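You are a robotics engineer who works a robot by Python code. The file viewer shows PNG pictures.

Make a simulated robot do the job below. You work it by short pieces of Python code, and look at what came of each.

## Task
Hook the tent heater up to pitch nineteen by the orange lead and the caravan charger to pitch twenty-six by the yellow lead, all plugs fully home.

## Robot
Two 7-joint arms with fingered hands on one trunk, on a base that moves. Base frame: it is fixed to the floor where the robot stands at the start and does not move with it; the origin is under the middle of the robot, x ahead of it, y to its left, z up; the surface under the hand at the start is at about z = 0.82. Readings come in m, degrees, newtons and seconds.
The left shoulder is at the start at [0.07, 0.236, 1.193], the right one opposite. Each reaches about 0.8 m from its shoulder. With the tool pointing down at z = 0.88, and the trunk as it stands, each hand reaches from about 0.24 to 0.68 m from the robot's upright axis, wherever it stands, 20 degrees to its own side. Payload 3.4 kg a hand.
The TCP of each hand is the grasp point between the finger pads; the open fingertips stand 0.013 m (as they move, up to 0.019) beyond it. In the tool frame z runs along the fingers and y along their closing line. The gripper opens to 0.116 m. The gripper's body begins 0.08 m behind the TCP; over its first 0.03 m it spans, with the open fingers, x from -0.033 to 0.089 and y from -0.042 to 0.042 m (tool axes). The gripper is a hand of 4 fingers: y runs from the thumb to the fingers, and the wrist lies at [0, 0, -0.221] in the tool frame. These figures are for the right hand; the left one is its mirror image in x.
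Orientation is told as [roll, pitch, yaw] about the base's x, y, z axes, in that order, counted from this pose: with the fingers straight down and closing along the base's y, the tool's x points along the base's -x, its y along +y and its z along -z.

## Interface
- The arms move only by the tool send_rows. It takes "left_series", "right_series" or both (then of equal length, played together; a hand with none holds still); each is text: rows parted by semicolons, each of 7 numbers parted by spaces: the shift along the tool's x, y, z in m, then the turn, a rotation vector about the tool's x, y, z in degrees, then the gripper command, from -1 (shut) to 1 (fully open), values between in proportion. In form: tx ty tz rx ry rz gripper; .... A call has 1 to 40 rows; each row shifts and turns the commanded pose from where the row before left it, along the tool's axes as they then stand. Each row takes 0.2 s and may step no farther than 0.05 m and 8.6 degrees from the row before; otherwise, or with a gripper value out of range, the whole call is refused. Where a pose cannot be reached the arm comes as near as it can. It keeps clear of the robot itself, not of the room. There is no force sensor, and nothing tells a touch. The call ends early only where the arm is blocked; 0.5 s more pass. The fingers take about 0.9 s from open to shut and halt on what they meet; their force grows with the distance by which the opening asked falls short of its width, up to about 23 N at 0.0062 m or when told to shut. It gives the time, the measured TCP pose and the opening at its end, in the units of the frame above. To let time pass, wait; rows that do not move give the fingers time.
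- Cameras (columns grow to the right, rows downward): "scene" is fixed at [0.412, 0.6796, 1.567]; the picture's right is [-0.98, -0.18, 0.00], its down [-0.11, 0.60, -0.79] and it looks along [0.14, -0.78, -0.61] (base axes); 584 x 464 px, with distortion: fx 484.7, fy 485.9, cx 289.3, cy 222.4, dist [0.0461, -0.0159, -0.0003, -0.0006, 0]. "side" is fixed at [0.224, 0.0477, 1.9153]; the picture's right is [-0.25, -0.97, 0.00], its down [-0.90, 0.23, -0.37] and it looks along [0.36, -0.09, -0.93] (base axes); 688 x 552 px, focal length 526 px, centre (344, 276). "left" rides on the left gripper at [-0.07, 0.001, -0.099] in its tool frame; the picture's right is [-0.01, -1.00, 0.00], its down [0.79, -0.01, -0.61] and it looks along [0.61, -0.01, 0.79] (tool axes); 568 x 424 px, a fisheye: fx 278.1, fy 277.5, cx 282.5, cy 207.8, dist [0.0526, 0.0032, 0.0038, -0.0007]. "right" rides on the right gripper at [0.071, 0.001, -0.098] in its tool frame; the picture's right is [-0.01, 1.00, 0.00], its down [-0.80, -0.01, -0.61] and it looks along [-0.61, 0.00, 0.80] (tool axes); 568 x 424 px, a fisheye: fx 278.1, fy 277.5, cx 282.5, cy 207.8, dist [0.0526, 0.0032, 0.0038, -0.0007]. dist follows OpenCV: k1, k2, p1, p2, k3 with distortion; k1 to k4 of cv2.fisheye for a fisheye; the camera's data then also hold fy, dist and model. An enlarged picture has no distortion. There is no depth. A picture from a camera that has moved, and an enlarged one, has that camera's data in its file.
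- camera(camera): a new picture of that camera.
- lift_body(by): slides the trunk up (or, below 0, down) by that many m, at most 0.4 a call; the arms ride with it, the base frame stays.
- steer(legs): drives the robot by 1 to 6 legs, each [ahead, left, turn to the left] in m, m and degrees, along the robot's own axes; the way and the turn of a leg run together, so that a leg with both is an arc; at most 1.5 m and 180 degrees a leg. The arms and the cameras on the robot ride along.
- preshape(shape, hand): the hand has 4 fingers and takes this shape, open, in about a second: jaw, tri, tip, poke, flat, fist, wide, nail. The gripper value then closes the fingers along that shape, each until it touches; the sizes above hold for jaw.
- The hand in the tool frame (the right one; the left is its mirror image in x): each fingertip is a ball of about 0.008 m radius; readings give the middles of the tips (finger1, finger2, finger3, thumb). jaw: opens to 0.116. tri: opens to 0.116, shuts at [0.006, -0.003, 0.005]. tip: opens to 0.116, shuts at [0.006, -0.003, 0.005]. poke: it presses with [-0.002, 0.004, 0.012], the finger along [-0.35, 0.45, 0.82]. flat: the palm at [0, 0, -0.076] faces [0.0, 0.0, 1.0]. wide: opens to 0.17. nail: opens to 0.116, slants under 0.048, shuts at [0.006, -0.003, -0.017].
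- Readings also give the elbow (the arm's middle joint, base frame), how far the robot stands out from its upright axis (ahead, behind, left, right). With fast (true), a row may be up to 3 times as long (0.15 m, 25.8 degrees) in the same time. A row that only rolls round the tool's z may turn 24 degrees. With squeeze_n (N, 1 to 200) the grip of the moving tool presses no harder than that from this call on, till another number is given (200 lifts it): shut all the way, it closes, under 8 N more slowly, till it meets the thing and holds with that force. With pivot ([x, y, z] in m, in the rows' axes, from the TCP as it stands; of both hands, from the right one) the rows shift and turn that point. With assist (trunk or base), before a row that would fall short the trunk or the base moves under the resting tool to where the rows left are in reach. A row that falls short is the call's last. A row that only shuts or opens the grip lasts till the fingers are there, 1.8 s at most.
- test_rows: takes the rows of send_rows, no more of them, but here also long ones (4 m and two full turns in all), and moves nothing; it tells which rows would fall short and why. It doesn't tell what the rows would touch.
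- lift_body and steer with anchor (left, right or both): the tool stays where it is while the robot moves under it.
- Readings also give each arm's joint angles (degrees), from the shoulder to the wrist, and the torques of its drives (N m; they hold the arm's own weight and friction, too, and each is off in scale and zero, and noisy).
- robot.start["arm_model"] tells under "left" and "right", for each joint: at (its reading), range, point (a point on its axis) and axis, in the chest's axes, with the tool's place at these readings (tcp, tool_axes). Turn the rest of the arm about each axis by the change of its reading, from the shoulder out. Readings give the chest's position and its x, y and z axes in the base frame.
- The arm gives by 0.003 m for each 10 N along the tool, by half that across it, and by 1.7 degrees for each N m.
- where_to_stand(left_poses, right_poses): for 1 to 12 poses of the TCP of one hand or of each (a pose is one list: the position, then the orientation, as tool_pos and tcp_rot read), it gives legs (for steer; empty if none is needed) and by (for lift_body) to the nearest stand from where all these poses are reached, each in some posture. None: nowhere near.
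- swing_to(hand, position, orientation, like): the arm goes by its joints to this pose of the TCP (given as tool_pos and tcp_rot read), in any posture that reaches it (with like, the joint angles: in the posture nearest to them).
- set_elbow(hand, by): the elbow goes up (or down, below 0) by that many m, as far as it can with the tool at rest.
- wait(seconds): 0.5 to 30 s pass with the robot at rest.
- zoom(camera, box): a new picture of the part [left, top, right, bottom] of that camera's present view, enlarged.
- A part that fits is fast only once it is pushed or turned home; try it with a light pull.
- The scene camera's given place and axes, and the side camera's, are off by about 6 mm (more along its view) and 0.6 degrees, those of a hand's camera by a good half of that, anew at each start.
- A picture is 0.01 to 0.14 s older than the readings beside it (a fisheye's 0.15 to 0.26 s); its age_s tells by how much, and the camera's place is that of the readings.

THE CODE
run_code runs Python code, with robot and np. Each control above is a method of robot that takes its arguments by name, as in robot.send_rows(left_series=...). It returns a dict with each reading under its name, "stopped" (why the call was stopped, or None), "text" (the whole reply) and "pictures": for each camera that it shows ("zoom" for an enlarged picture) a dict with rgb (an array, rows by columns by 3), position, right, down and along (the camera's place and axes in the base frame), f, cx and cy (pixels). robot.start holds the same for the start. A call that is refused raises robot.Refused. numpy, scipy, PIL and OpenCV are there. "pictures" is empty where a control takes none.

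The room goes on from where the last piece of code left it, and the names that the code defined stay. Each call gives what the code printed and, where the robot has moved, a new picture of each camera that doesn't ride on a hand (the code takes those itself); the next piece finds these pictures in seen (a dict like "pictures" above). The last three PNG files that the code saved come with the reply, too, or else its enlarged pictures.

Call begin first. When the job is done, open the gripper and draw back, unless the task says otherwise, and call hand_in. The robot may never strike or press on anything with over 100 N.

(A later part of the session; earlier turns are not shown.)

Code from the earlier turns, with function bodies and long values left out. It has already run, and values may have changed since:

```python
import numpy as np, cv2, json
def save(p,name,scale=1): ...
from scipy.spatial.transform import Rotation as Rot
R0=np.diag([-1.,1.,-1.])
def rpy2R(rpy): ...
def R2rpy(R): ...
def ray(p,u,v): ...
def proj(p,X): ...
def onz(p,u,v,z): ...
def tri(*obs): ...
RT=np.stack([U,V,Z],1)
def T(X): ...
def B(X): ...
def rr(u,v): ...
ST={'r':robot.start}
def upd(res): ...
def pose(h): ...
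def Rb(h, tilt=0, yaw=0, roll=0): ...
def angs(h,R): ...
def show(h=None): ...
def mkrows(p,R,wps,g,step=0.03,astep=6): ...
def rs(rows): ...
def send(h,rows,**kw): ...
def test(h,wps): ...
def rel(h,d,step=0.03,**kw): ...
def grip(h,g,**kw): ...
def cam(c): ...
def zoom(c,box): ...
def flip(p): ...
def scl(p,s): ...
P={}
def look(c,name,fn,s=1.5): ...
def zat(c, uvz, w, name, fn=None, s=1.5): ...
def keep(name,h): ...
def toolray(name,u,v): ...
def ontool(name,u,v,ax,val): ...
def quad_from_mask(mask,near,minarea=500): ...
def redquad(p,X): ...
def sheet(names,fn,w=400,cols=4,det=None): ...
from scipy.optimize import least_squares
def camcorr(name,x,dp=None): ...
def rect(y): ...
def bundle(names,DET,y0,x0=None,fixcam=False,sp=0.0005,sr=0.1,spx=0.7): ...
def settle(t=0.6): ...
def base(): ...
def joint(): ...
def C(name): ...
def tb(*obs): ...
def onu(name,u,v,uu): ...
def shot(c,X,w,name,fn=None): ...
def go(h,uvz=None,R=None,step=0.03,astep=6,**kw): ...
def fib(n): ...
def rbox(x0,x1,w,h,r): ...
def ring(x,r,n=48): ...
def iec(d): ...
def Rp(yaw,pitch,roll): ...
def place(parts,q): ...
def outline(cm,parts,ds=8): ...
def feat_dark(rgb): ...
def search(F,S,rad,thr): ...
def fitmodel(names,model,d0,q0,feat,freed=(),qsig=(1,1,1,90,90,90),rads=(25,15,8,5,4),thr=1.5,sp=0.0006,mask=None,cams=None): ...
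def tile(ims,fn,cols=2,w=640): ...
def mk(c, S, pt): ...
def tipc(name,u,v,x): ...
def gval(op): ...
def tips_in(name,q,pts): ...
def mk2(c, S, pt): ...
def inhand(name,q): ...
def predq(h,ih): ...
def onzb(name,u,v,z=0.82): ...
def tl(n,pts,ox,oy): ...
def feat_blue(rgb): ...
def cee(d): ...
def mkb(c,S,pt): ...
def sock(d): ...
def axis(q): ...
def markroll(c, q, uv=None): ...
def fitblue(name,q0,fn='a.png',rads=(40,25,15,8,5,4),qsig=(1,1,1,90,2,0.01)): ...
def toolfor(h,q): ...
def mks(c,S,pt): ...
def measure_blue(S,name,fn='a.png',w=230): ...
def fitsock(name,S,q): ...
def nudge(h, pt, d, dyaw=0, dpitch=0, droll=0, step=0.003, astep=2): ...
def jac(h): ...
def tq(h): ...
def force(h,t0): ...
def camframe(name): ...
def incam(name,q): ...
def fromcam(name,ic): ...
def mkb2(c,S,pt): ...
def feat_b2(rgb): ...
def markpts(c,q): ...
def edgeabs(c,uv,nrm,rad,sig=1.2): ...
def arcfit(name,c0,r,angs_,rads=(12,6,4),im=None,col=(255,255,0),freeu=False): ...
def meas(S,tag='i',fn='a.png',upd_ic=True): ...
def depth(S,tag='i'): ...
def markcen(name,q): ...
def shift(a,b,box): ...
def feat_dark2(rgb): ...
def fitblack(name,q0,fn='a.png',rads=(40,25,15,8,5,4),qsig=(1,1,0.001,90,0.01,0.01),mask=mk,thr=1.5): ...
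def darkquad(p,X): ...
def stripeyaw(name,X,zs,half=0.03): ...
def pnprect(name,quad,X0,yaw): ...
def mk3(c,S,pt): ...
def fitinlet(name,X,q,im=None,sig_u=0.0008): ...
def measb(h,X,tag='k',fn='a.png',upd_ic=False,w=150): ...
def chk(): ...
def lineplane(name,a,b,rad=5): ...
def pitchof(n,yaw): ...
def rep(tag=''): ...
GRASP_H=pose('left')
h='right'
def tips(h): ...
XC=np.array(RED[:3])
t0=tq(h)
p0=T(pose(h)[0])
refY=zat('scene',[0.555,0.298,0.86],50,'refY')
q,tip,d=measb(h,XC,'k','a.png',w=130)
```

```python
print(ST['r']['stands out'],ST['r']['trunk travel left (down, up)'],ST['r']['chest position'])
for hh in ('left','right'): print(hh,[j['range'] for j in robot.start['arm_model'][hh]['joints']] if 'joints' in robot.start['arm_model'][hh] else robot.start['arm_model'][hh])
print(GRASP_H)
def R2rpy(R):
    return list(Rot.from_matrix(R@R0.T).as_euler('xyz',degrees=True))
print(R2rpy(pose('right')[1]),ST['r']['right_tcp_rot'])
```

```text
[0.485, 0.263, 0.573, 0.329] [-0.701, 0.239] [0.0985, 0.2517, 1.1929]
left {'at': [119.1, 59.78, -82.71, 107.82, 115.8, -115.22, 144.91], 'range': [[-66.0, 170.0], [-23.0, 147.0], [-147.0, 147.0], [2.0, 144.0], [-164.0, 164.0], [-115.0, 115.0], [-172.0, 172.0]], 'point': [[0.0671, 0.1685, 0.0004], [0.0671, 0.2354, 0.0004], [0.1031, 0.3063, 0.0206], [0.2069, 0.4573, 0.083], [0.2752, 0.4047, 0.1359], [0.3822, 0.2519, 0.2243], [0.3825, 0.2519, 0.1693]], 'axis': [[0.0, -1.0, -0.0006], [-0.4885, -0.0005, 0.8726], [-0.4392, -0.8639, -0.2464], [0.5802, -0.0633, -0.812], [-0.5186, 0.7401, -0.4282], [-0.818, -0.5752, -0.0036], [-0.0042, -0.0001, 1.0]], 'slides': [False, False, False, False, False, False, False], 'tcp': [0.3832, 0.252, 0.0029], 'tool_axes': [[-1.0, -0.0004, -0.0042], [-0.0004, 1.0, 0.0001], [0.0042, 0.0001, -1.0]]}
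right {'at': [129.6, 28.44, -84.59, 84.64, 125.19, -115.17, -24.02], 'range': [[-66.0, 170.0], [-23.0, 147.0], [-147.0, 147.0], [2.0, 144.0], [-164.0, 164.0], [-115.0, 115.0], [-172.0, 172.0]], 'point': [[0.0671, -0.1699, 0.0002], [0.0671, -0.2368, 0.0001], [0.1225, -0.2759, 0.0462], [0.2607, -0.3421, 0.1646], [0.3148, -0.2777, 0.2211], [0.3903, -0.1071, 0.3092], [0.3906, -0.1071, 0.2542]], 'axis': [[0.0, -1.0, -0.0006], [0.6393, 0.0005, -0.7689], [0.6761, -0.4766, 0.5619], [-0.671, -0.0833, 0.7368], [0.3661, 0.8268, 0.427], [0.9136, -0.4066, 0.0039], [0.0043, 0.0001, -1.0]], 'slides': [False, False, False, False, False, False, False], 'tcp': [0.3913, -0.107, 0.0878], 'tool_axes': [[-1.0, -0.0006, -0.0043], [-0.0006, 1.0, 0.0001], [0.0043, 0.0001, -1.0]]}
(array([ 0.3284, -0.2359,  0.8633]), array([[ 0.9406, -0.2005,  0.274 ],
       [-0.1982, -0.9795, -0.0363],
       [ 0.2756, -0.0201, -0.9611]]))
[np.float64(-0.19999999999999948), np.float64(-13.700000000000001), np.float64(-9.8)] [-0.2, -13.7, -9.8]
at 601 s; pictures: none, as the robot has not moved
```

```python
def PL(uvz,R): return [float(x) for x in B(uvz)]+[float(x) for x in R2rpy(R)]
Lp=[PL([0.375,-0.135,0.864],Rb('left',13,1.6)),PL([0.392,-0.135,0.864],Rb('left',13,1.6)),PL([0.36,-0.135,0.93],Rb('left',13,1.6))]
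cands={'straight':([0.585,-0.134,0.96],Rb('right',-4,1.6)),
 'yaw90':([0.605,-0.134,0.90],Rb('right',25,91.6,0)),
 'yaw90b':([0.605,-0.134,0.90],Rb('right',40,91.6,0)),
 'roll30':([0.585,-0.134,0.96],Rb('right',-4,1.6,25))}
def afterlegs(legs):
    (u,v),hd=base()
    for a,l,t in legs:
        # approximate: chord along the mean heading for arcs
        m=np.radians(hd+t/2);k=1 if abs(t)<1e-6 else np.sin(np.radians(t/2))/np.radians(t/2)
        u+=k*(a*np.cos(m)-l*np.sin(m));v+=k*(a*np.sin(m)+l*np.cos(m));hd+=t
    return round(u,3),round(v,3),round(hd,1)
for k,(p,R) in cands.items():
    r=robot.where_to_stand(left_poses=Lp,right_poses=[PL(p,R),PL(np.array(p)+[0.015,0,0.12],R)])
    print(k,r['text'][:400]); 
    if r.get('legs') is not None: print(afterlegs(r['legs']))
```

```text
straight legs: [[0.075, -0.225, 0.0]]
by: 0.0
(np.float64(0.099), np.float64(0.045), 0.2)
yaw90 legs: [[0.075, -0.225, 0.0]]
by: 0.0
(np.float64(0.099), np.float64(0.045), 0.2)
yaw90b legs: [[0.075, -0.225, 0.0]]
by: 0.0
(np.float64(0.099), np.float64(0.045), 0.2)
roll30 legs: [[0.075, -0.225, 0.0]]
by: 0.0
(np.float64(0.099), np.float64(0.045), 0.2)
at 601 s; pictures: scene, side
```

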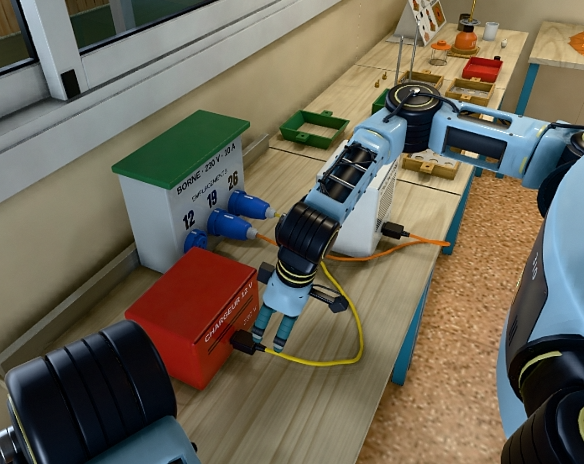

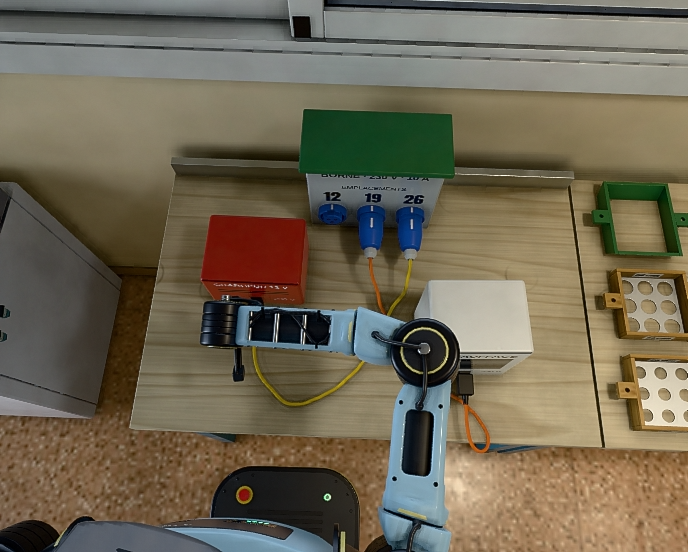

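```python
AM=robot.start['arm_model']
def fkc(h,q):
    m=AM[h];M=np.eye(4);pts=[]
    for i in range(7):
        a=np.array(m['axis'][i]);p=np.array(m['point'][i]);R=Rot.from_rotvec(a/np.linalg.norm(a)*np.radians(q[i]-m['at'][i])).as_matrix()
        pts.append(M[:3,:3]@p+M[:3,3]);S=np.eye(4);S[:3,:3]=R;S[:3,3]=p-R@p;M=M@S
    return M[:3,:3]@np.array(m['tcp'])+M[:3,3],M[:3,:3]@np.array(m['tool_axes']).T,np.array(pts)
def chest(bs,z=1.193):
    return np.array([bs[0],bs[1],z]),Rot.from_euler('z',bs[2],degrees=True).as_matrix()
def ik(h,bs,uvz,R,q0,ez=None,z=1.193):
    c,Rc=chest(bs,z);p=Rc.T@(np.array(uvz)-c);Rl=Rc.T@RT.T@R;rg=np.array(AM[h]['range'])
    def f(q):
        a,b,pts=fkc(h,q);r=[(a-p)*100,Rot.from_matrix(b.T@Rl).as_rotvec()*20,(q-q0)*0.0004]
        if ez is not None: r.append([(pts[3][2]+z-ez)*2])
        return np.concatenate(r)
    s=least_squares(f,np.clip(q0,rg[:,0]+3,rg[:,1]-3),bounds=(rg[:,0]+2,rg[:,1]-2));a,b,pts=fkc(h,s.x)
    return s.x,np.linalg.norm(a-p),pts@Rc.T+c
qR=np.array(ST['r']['right_joint angles']);qL=np.array([85,10,-105,100,70,-70,0.])
a,b,pts=fkc('right',qR);(bu,bv),hd=base();c,Rc=chest((bu,bv,hd));print(Rc@a+c,T(pose('right')[0]),Rc@pts[3]+c)
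print(ST['r']['left_joint angles'])
for bs in [(0.07,0.0,0),(0.06,-0.05,0),(0.05,-0.10,0),(0.04,-0.10,10),(0.02,-0.14,15)]:
    print('base',bs)
    q,e,pts=ik('left',bs,[0.38,-0.135,0.864],Rb('left',13,1.6),np.array([85,10,-105,100,70,-70,170.]),1.15);print('  L',q.round(0),round(e,4),'elb',pts[3].round(3),'wr',pts[5].round(3))
    for k,(p,R) in cands.items():
        q,e,pts=ik('right',bs,p,R,qR,1.17);print('  R',k,q.round(0),round(e,4),'elb',pts[3].round(3),'wr',pts[5].round(3))
```

```text
[0.47   0.2957 0.9379] [0.4741 0.2955 0.9355] [ 0.363  -0.005   1.2056]
[99.8, 90.8, -72.7, 115.3, 96.5, -103.5, -64.8]
base (0.07, 0.0, 0)
  L [  82.  -12. -105.   95.   69.  -82.   22.] 0.0 elb [0.396 0.153 1.151] wr [ 0.33  -0.136  1.08 ]
  R straight [ 84.  30. -84.  82.  87. -95. -41.] 0.0 elb [ 0.386 -0.351  1.17 ] wr [ 0.6   -0.134  1.181]
  R yaw90 [  85.   41.  -99.   80.  110.  -63. -150.] 0.0 elb [ 0.362 -0.394  1.169] wr [ 0.608 -0.227  1.101]
  R yaw90b [  85.   44. -105.   76.  133.  -56. -169.] 0.0 elb [ 0.352 -0.407  1.168] wr [ 0.609 -0.276  1.07 ]
  R roll30 [ 83.  43. -86.  84. 108. -76. -55.] 0.0 elb [ 0.355 -0.403  1.17 ] wr [ 0.603 -0.227  1.16 ]
base (0.06, -0.05, 0)
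  L [  82.   -1. -105.  105.   66.  -82.   22.] 0.0 elb [0.397 0.153 1.151] wr [ 0.33  -0.136  1.08 ]
  R straight [ 84.  21. -84.  73.  87. -95. -39.] 0.0 elb [ 0.392 -0.356  1.17 ] wr [ 0.6   -0.134  1.181]
  R yaw90 [  85.   32. -100.   75.  111.  -62. -146.] 0.0 elb [ 0.372 -0.409  1.169] wr [ 0.608 -0.227  1.101]
  R yaw90b [  86.   36. -106.   73.  133.  -53. -165.] 0.0 elb [ 0.363 -0.427  1.168] wr [ 0.609 -0.276  1.07 ]
  R roll30 [ 84.  35. -87.  79. 107. -75. -51.] 0.0 elb [ 0.367 -0.419  1.17 ] wr [ 0.603 -0.227  1.16 ]
base (0.05, -0.1, 0)
  L [  83.   10. -106.  114.   64.  -82.   20.] 0.0 elb [0.388 0.154 1.151] wr [ 0.33  -0.136  1.08 ]
  R straight [ 84.  10. -83.  62.  86. -95. -40.] 0.0 elb [ 0.391 -0.355  1.17 ] wr [ 0.6   -0.134  1.181]
  R yaw90 [  86.   23. -101.   68.  112.  -61. -144.] 0.0 elb [ 0.379 -0.417  1.169] wr [ 0.608 -0.227  1.101]
  R yaw90b [  86.   28. -108.   68.  135.  -51. -162.] 0.0 elb [ 0.371 -0.44   1.167] wr [ 0.609 -0.276  1.07 ]
  R roll30 [ 84.  26. -88.  73. 106. -74. -49.] 0.0 elb [ 0.375 -0.429  1.17 ] wr [ 0.603 -0.227  1.16 ]
base (0.04, -0.1, 10)
  L [  82.   -1. -105.  104.   66.  -80.   11.] 0.0 elb [0.336 0.16  1.151] wr [ 0.33  -0.136  1.08 ]
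  R straight [ 84.  27. -83.  76.  87. -95. -33.] 0.0 elb [ 0.416 -0.376  1.17 ] wr [ 0.6   -0.134  1.181]
  R yaw90 [  85.   40.  -99.   80.  107.  -59. -139.] 0.0 elb [ 0.396 -0.436  1.169] wr [ 0.608 -0.227  1.101]
  R yaw90b [  85.   45. -105.   80.  129.  -48. -157.] 0.0 elb [ 0.385 -0.458  1.168] wr [ 0.609 -0.276  1.07 ]
  R roll30 [ 83.  43. -87.  84. 105. -73. -44.] 0.0 elb [ 0.391 -0.446  1.17 ] wr [ 0.603 -0.227  1.16 ]
base (0.02, -0.14, 15)
  L [  82.    2. -104.  103.   66.  -78.    2.] 0.0 elb [0.29  0.157 1.151] wr [ 0.33  -0.136  1.08 ]
  R straight [ 84.  26. -83.  71.  87. -95. -33.] 0.0 elb [ 0.419 -0.378  1.17 ] wr [ 0.6   -0.134  1.181]
  R yaw90 [  85.   40.  -99.   77.  107.  -59. -136.] 0.0 elb [ 0.404 -0.444  1.169] wr [ 0.608 -0.227  1.101]
  R yaw90b [  85.   46. -105.   78.  128.  -47. -155.] 0.0 elb [ 0.394 -0.468  1.168] wr [ 0.609 -0.276  1.07 ]
  R roll30 [ 83.  43. -86.  82. 105. -72. -42.] 0.0 elb [ 0.4   -0.454  1.17 ] wr [ 0.603 -0.227  1.16 ]
at 601 s; pictures: none, as the robot has not moved
```

```python
h='right'
print(test(h,[([0.46,0.27,1.02],Rb(h,18,10)),([0.46,0.15,1.10],Rb(h,25,50))]))
go(h,[0.46,0.27,1.02],Rb(h,18,10));go(h,[0.46,0.15,1.10],Rb(h,25,50));show(h)
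(bu,bv),hd=base()
r=upd(robot.steer(legs=[[0.0,-0.05-bv,0]]));print(r.get('stopped'),base())
(bu,bv),hd=base()
r=upd(robot.steer(legs=[[0.06-bu,-0.05-bv,-hd]]));print(r.get('stopped'),base())
show('right');show('left')
```

```text
every row is in reach
right fingertips at the last pose, as now bent (base frame): [[0.451, 0.039, 1.089], [0.48, 0.059, 1.104], [0.518, 0.002, 1.105], [0.49, -0.018, 1.089]]
right uvz [0.4582 0.1504 1.101 ] tilt,yaw,roll [24.7 50.2 -0.1] open 0.0522 q [101.9, 58.3, -81.9, 124.1, 97.8, -77.6, -72.0] elbow [ 0.258 -0.186  1.235]
None (array([ 0.0246, -0.0539]), 0.8000000000000007)
None (array([ 0.062 , -0.0508]), 0.09999999999999964)
right uvz [ 0.4944 -0.1712  1.1011] tilt,yaw,roll [24.8 49.6 -0.3] open 0.0522 q [101.9, 58.3, -82.0, 124.0, 97.7, -77.7, -71.9] elbow [ 0.293 -0.505  1.238]
left uvz [0.4596 0.3597 1.1191] tilt,yaw,roll [12.1 -0.   0. ] open 0.0474 q [99.5, 91.0, -73.0, 115.4, 96.3, -102.9, -64.9] elbow [0.154 0.459 1.208]
at 609 s; pictures: scene, side
```

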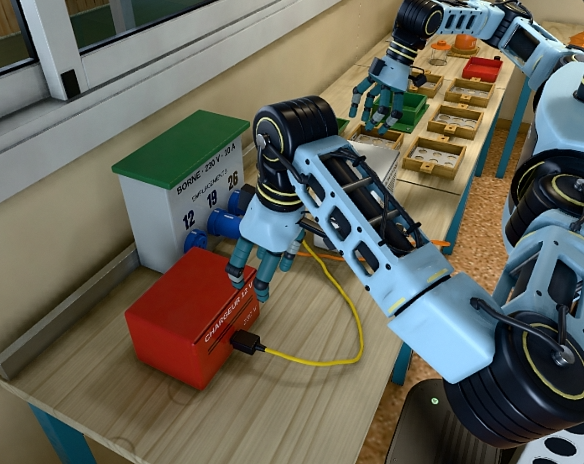

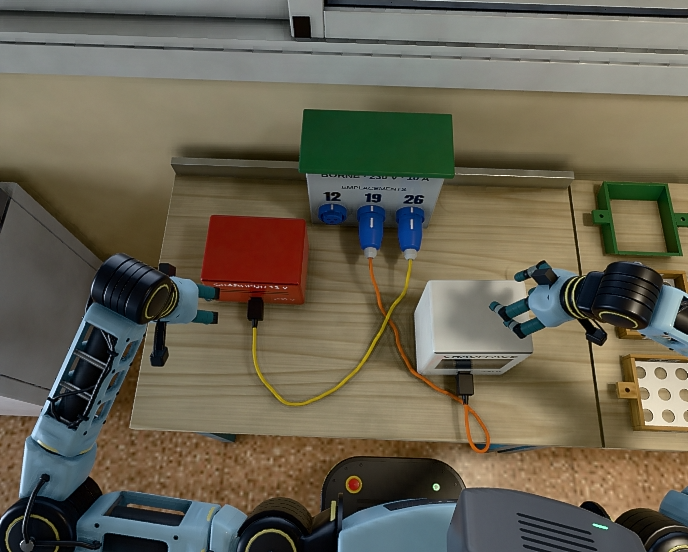

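```python
h='right'
Rbr=Rb(h,25,91.6,8)
print(test(h,[([0.625,-0.16,1.08],Rbr),([0.625,-0.14,0.90],Rbr)]))
grip(h,-1,squeeze_n=200)
go(h,[0.625,-0.17,1.07],Rbr);settle();show(h)
look('right','hb','a.png')
zat('side',[0.52,-0.13,1.0],200,'hbs','b.png')
```

```text
every row is in reach
right fingertips at the last pose, as now bent (base frame): [[0.525, -0.312, 0.892], [0.536, -0.279, 0.908], [0.601, -0.295, 0.898], [0.591, -0.328, 0.882]]
right uvz [ 0.6243 -0.1686  1.0694] tilt,yaw,roll [25.1 91.4  8. ] open 0.0 q [93.7, 28.8, -81.3, 60.7, 113.1, -93.5, -144.6] elbow [ 0.383 -0.395  1.214]
at 614 s; pictures: scene, side, a.png, b.png
```

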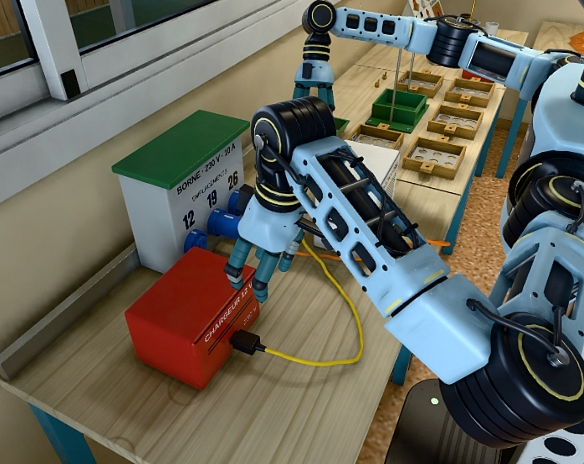

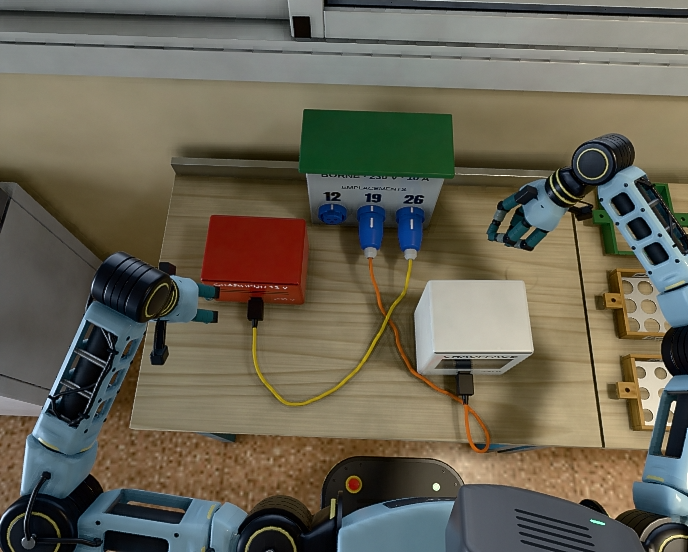

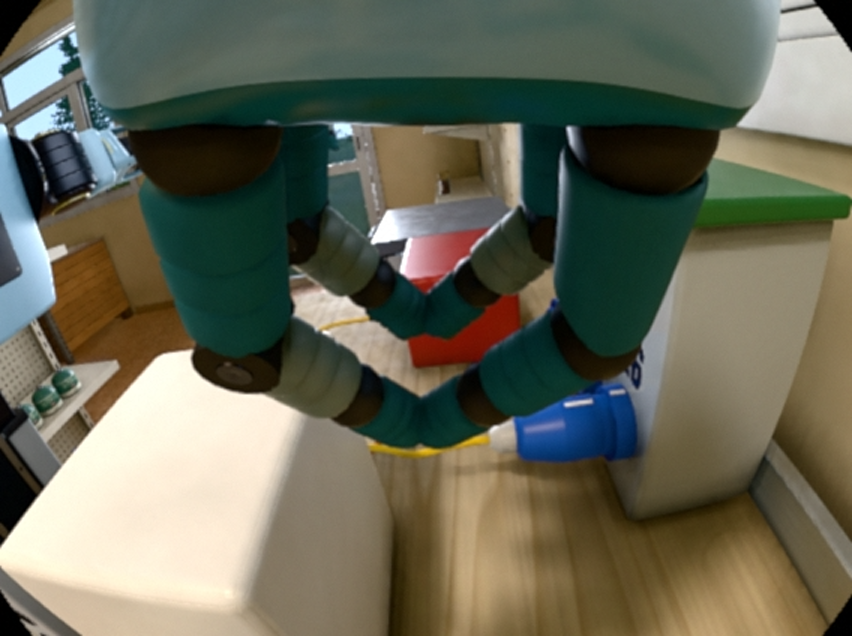

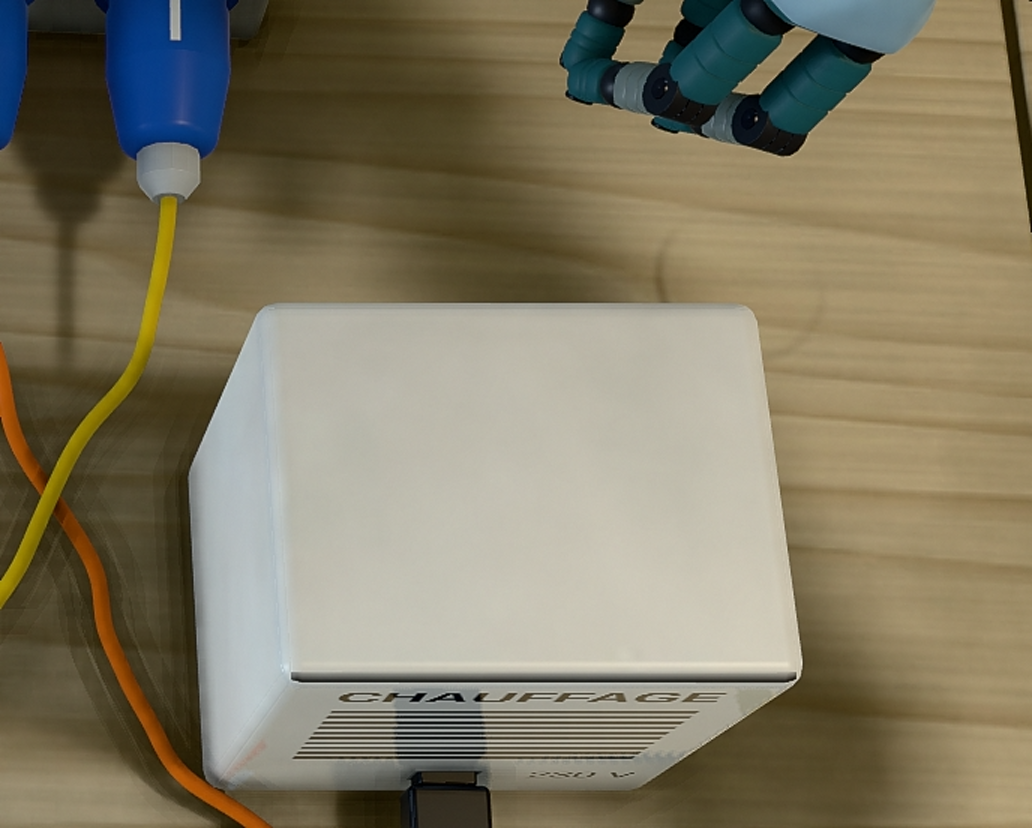

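```python
keep('hb','right')
for p in [(394,520),(391,580),(388,630)]: print(onzb('hb',p[0],p[1],0.8215).round(4))
for p in [(270,304),(745,304),(290,678),(800,678)]: print(onzb('hbs',p[0],p[1],1.017).round(4))
go(h,[0.628,-0.15,0.99],Rbr,step=0.015);go(h,[0.628,-0.122,0.885],Rbr,step=0.012);settle();show(h)
look('right','hb','a.png');keep('hb','right')
zat('side',[0.55,-0.13,1.0],200,'hbs2','b.png')
```

```text
[ 0.5584 -0.045   0.8215]
[ 0.56   -0.1053  0.8215]
[ 0.5607 -0.1481  0.8215]
[ 0.5542 -0.0407  1.017 ]
[ 0.5589 -0.2098  1.017 ]
[ 0.4188 -0.0431  1.017 ]
[ 0.4236 -0.2152  1.017 ]
right uvz [ 0.629  -0.1204  0.8854] tilt,yaw,roll [25.1 91.5  8. ] open 0.0 q [76.7, 20.4, -86.4, 53.6, 106.6, -75.5, -151.5] elbow [ 0.391 -0.358  1.134]
at 619 s; pictures: scene, side, a.png, b.png
```

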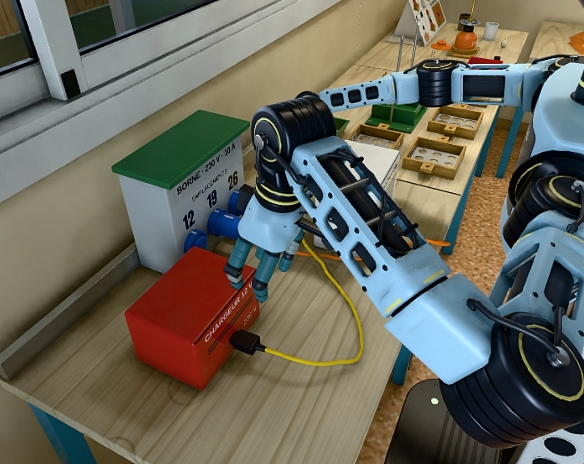

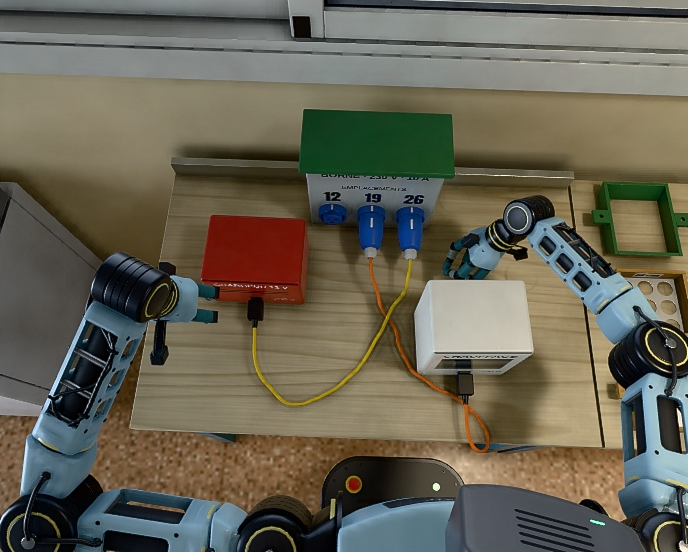

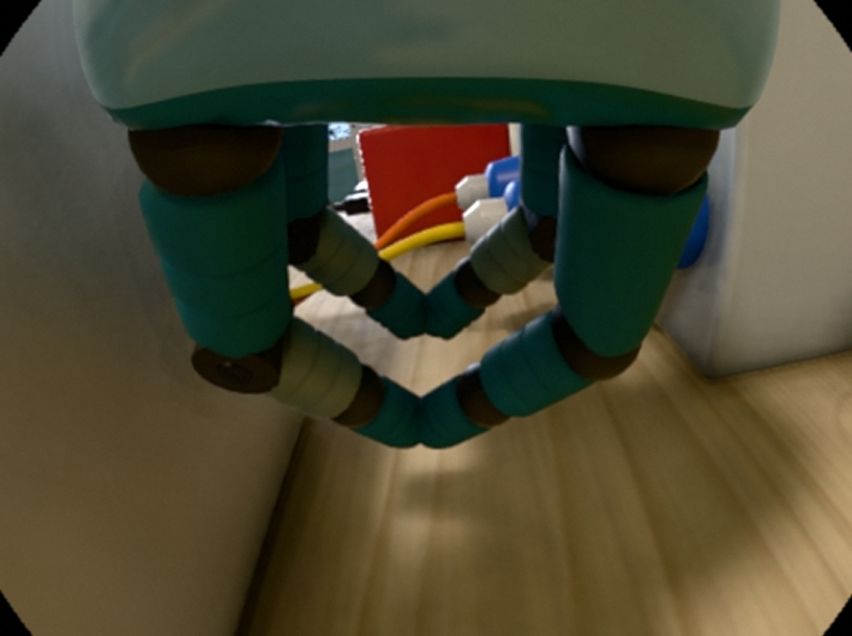

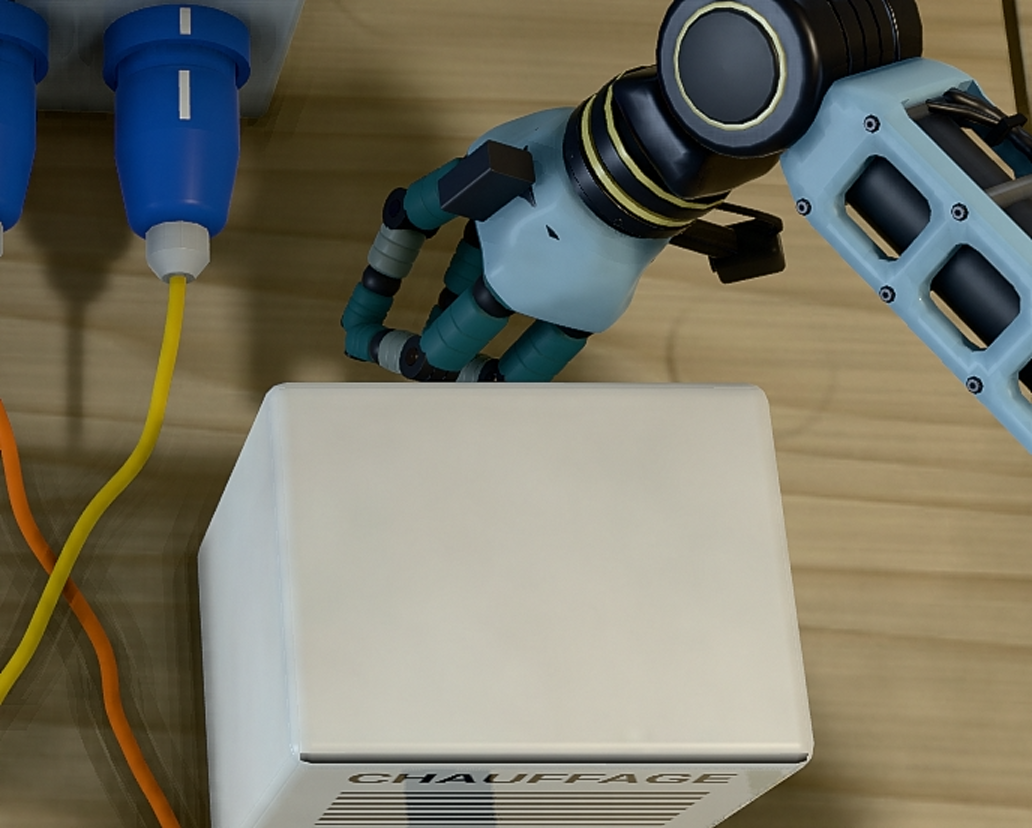

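```python
h='left';YAW=1.65;RS=Rp(YAW,0,0)
Rl=Rb(h,15.5,1.65)
print(test(h,[([0.38,0.22,1.05],Rb(h,15,0)),([0.35,0.0,0.98],Rl),([0.35,-0.135,0.93],Rl),([0.375,-0.135,0.864],Rl),([0.39,-0.135,0.864],Rl)]))
go(h,[0.38,0.22,1.05],Rb(h,15,0));go(h,[0.35,0.0,0.98],Rl);go(h,[0.355,-0.135,0.92],Rl,step=0.02);settle();show(h)
look('left','lh','a.png')
zat('scene',[0.41,-0.134,0.87],98,'lhc','c.png')
```

```text
left hand would fall short: row 1, 2, 3, 4, 5 (row 1: joint 4 at its end (1 is at the shoulder); short by 0.037 m and 1.0 degrees; another posture of the arm reaches the last pose; with assist the robot looks for a place from which the rows are in reach)
left fingertips at the last pose, as now bent (base frame): [[0.313, -0.263, 0.854], [0.348, -0.271, 0.865], [0.364, -0.211, 0.864], [0.328, -0.202, 0.855]]
!! off target left 0.0377 0.7 ['left hand out of reach, approached as far as the arm can: row 5 (row 5: joint 4 at its end (1 is at the shoulder); short by 0.009 m and 0.0 degrees)']
Traceback (most recent call last):
  File "code114", line 4, in <module>
    go(h,[0.38,0.22,1.05],Rb(h,15,0));go(h,[0.35,0.0,0.98],Rl);go(h,[0.355,-0.135,0.92],Rl,step=0.02);settle();show(h)
    ~~^^^^^^^^^^^^^^^^^^^^^^^^^^^^^^^
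  File "code25", line 7, in go
    print('!! off target',h,round(e,4),round(ea,1),[l for l in res['text'].split('\n') if 'short' in l or 'block' in l]);raise RuntimeError('off target')
                                                                                                                         ^^^^^^^^^^^^^^^^^^^^^^^^^^^^^^^^
RuntimeError: off target
at 620 s; pictures: scene, side
```

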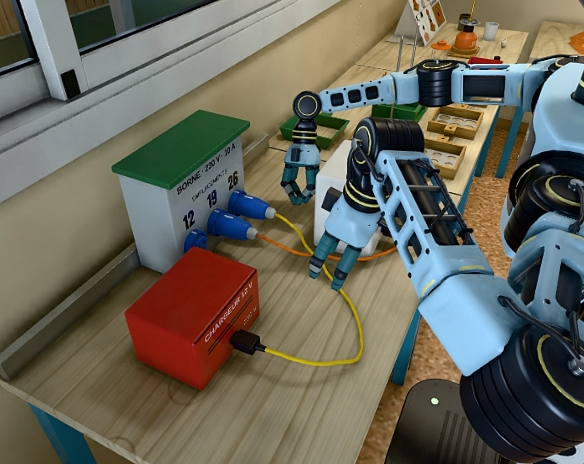

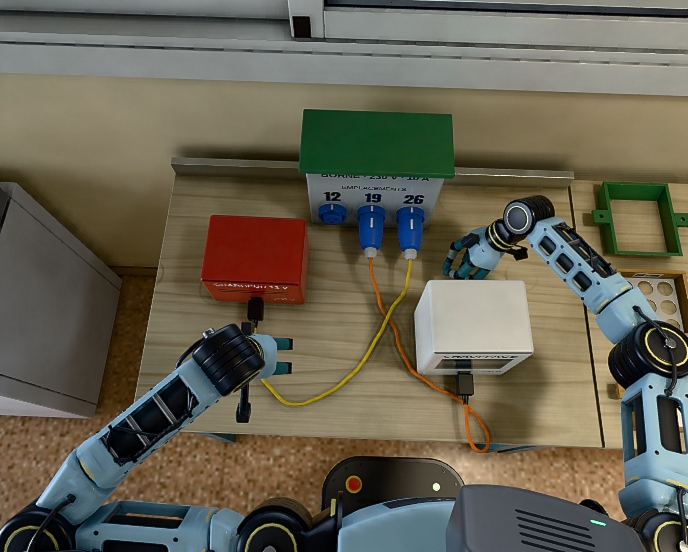

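```python
show(h)
path=[([0.46,0.20,1.07],Rb(h,15,0)),([0.44,0.06,1.07],Rl),([0.37,-0.06,1.06],Rl),([0.355,-0.135,1.03],Rl),([0.355,-0.135,0.92],Rl)]
t=test(h,path+[([0.375,-0.135,0.864],Rl),([0.39,-0.135,0.864],Rl)]);print(t)
if t.startswith('every'):
    for p,R in path: go(h,p,R,step=0.025)
    settle();show(h);show('right')
    look('left','lh','a.png')
    zat('scene',[0.41,-0.134,0.87],98,'lhc','c.png')
```

```text
left uvz [0.3973 0.2481 1.0682] tilt,yaw,roll [14.3 -0.1  0.1] open 0.0474 q [95.7, 94.9, -72.8, 144.0, 97.3, -94.4, -40.6] elbow [0.131 0.459 1.203]
every row is in reach
left fingertips at the last pose, as now bent (base frame): [[0.314, -0.262, 0.851], [0.349, -0.271, 0.862], [0.365, -0.21, 0.861], [0.329, -0.202, 0.852]]
left uvz [ 0.3549 -0.1337  0.9229] tilt,yaw,roll [15.4  1.7  0. ] open 0.0474 q [91.8, -2.7, -102.0, 114.2, 72.9, -85.9, 30.7] elbow [0.403 0.143 1.2  ]
right uvz [ 0.629  -0.1228  0.8845] tilt,yaw,roll [25.2 91.5  7.8] open 0.0 q [76.4, 20.3, -86.5, 53.4, 106.5, -75.2, -151.7] elbow [ 0.391 -0.357  1.134]
at 631 s; pictures: scene, side, a.png, c.png
```

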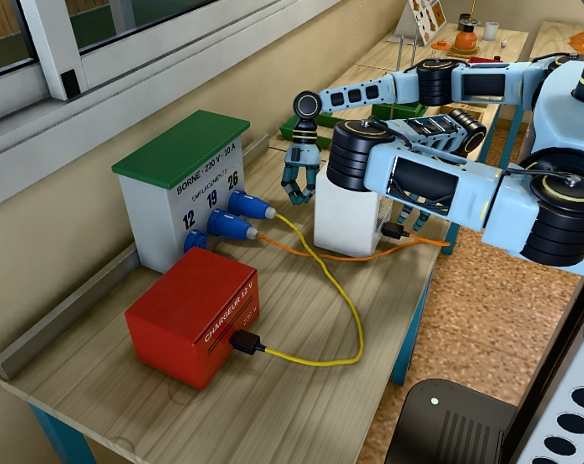

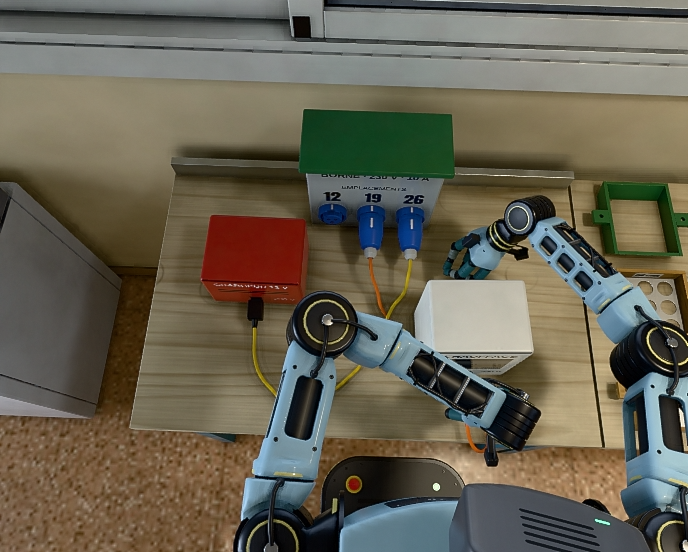

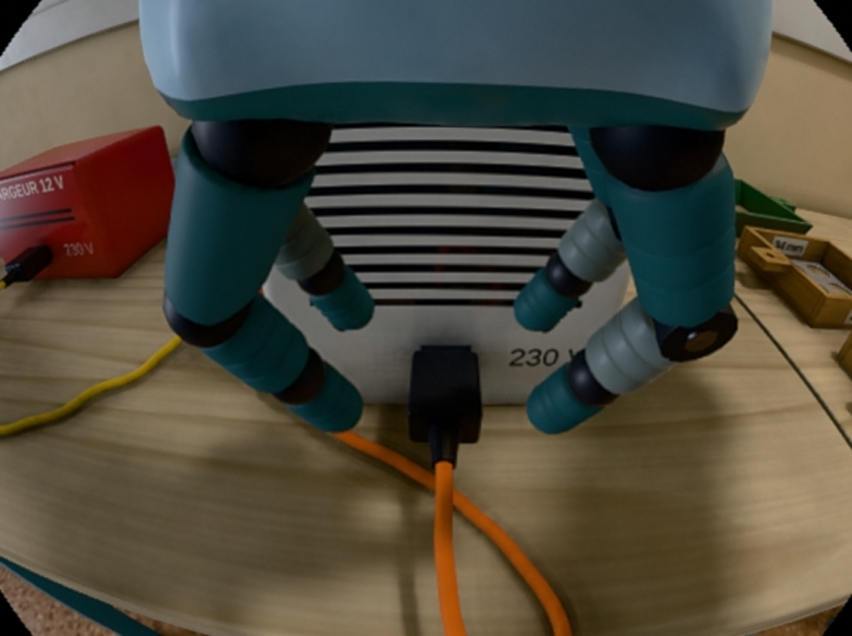

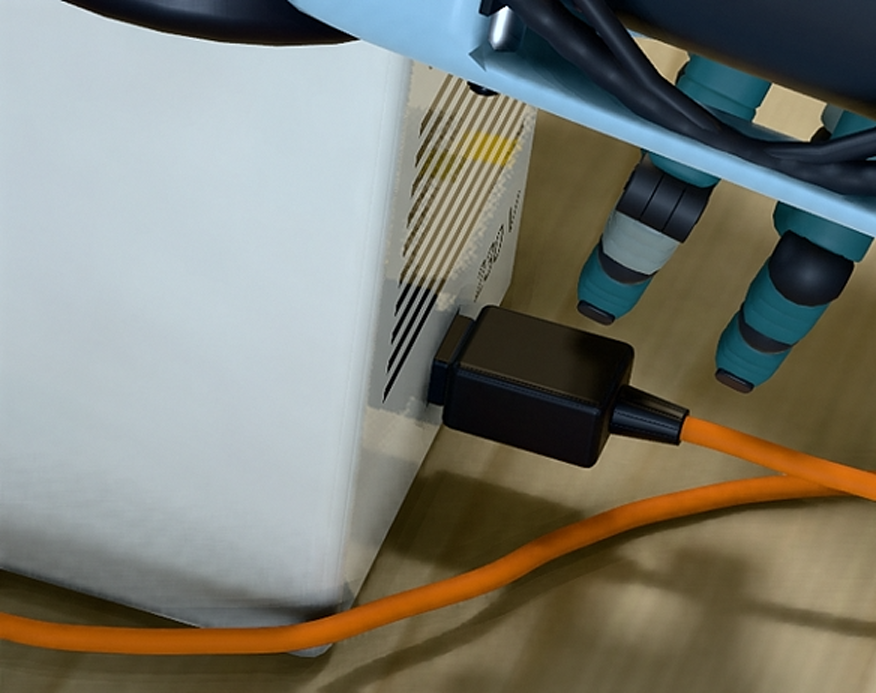

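```python
refO=zat('scene',[0.41,-0.134,0.87],98,'refO');refOs=zat('side',[0.50,-0.13,1.0],150,'refOs')
shot('left',[0.40,-0.134,0.865],170,'o1')
Q=fitblack('o1',[0.4155,-0.134,0.858,1.65,0,0],'a.png',rads=(25,15,8,5),qsig=(1,1,0.003,5,1,0.5),mask=mk3)
go(h,[0.368,Q[1]-0.0013,0.885],Rl,step=0.008);go(h,[0.3725,Q[1]-0.0012,0.863],Rl,step=0.005);settle();show(h)
shot('left',[0.40,-0.134,0.865],200,'o2')
Q=fitblack('o2',Q,'a.png',rads=(25,15,8,5),qsig=(1,1,0.003,5,1,0.5),mask=mk3);print(inhand('o2',Q)[0])
zat('scene',[0.41,-0.134,0.87],98,'lhc','c.png')
```

```text
[ 0.4166 -0.1331  0.8568  0.4037 -0.0448 -0.0513] sd [0.0002 0.0001 0.0003 0.1573 0.6131 0.2886] cost 3.9 [78]
left uvz [ 0.3715 -0.1342  0.8649] tilt,yaw,roll [15.9  1.1  0.4] open 0.0474 q [86.7, -3.7, -109.5, 108.6, 65.9, -80.5, 28.9] elbow [0.402 0.14  1.17 ]
[ 0.4167 -0.1333  0.8582  0.2783 -0.1253 -0.289 ] sd [0.0002 0.0001 0.0001 0.1377 0.3483 0.2527] cost 4.7 [82]
[0.0416 0.0001 0.0188]
at 634 s; pictures: scene, side, a.png, c.png
```

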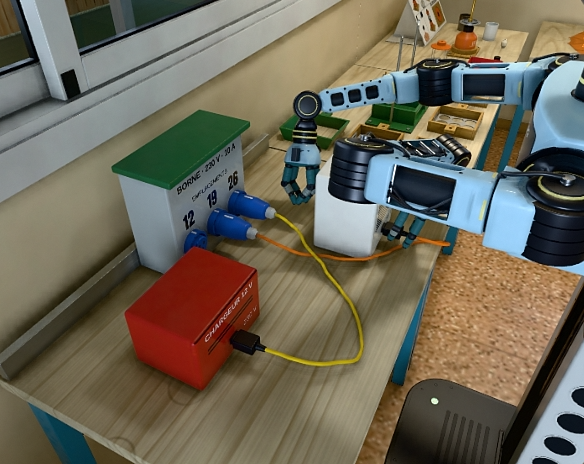

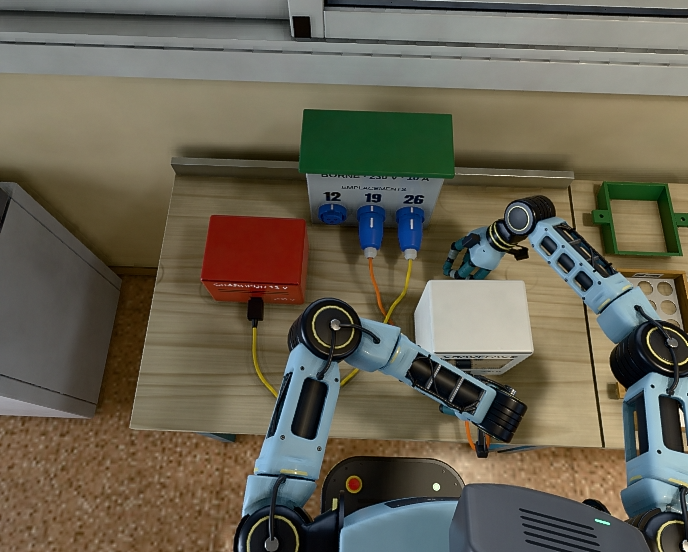

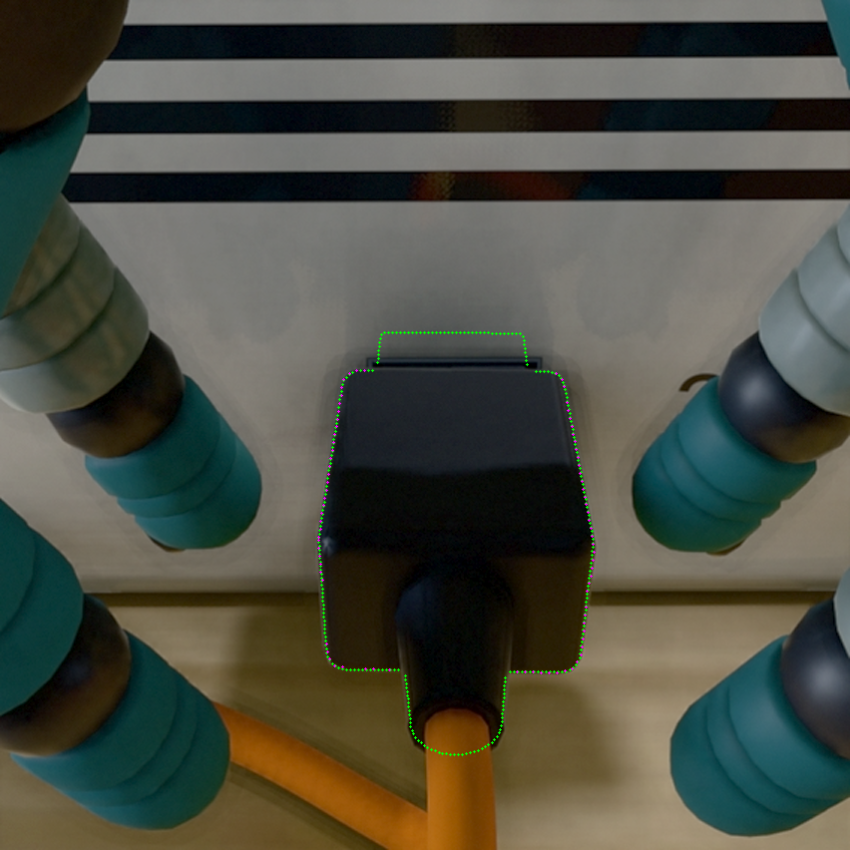

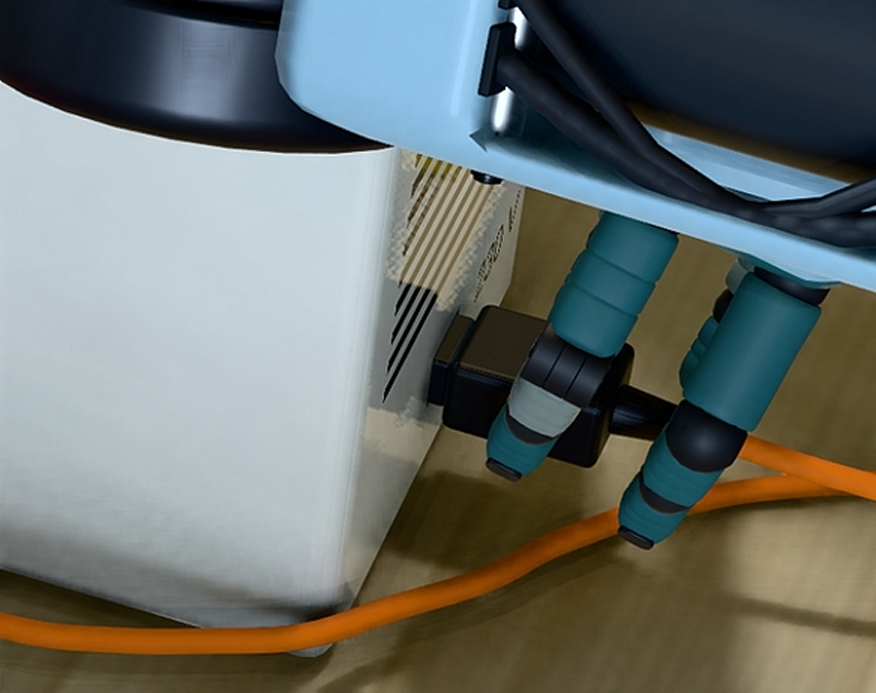

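```python
rel('left',[0.002,0,-0.003],step=0.002);settle()
tL=tq('left')
grip('left',gval(0.034));grip('left',gval(0.019),squeeze_n=200);settle();show('left');print(tips('left'),force('left',tL).round(1))
def hshift():
    a=zat('scene',[0.41,-0.134,0.87],98,'cur');b=zat('side',[0.50,-0.13,1.0],150,'curs')
    return shift(refO['rgb'],a['rgb'],(230,540,400,680)),shift(refOs['rgb'],b['rgb'],(130,90,330,260))
print(hshift())
tR=tq('right');pR0=T(pose('right')[0])
for i in range(14):
    rel('right',RS@np.array([-0.003 if i<3 else -0.0015,0,0]),step=0.0015);settle(0.5);f=force('right',tR)
    print(i,((T(pose('right')[0])-pR0)*1e3).round(1),f.round(1))
    if f[0]<-4: break
print(hshift())
look('right','hb','a.png');save(P['cur'],'c.png');save(P['curs'],'b.png')
```

```text
left uvz [ 0.3752 -0.1328  0.8619] tilt,yaw,roll [15.9  1.1  0.4] open 0.0189 q [86.4, -3.6, -109.9, 108.0, 65.5, -80.0, 28.4] elbow [0.404 0.14  1.169]
{'left_fingertips': [[-0.0192, 0.013, 0.0038], [0.0191, 0.022, 0.0054], [0.0193, -0.022, 0.0055], [-0.0193, -0.0148, 0.0038]]} [ 1.2 -0.  -2.2]
((0, 0, 0.99), (0, 0, 1.0))
0 [-3.8  1.   0.6] [-0.  -0.2  0.1]
1 [-6.6  0.   1.1] [ 0.  -0.1  0.1]
2 [-11.2  -0.1   1.5] [0.1 0.1 0.1]
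3 [-11.9   0.1  -0.9] [ 0.  -0.5  0.8]
4 [-13.5   0.3   0.6] [ 0.1 -0.2  0.5]
5 [-15.2   0.8   1.9] [ 0.2 -0.2  0.4]
6 [-15.8  -0.    1.3] [ 0.1 -0.   0.2]
7 [-18.4   0.6  -0.3] [0.2 0.1 0.2]
8 [-18.7  -0.2   1. ] [ 0.2 -0.2  0.5]
9 [-20.    0.5   2. ] [ 0.2 -0.1  0.3]
10 [-22.3  -0.6   1.5] [ 0.2 -0.1  0.3]
11 [-24.3   0.2   1.5] [ 0.1 -0.1  0.3]
12 [-25.7  -1.3   1. ] [0.3 0.1 0.3]
13 [-27.7  -0.9   1.2] [0.2 0.2 0.1]
((0, 0, 0.99), (0, 0, 0.95))
at 657 s; pictures: scene, side, a.png, c.png, b.png
```

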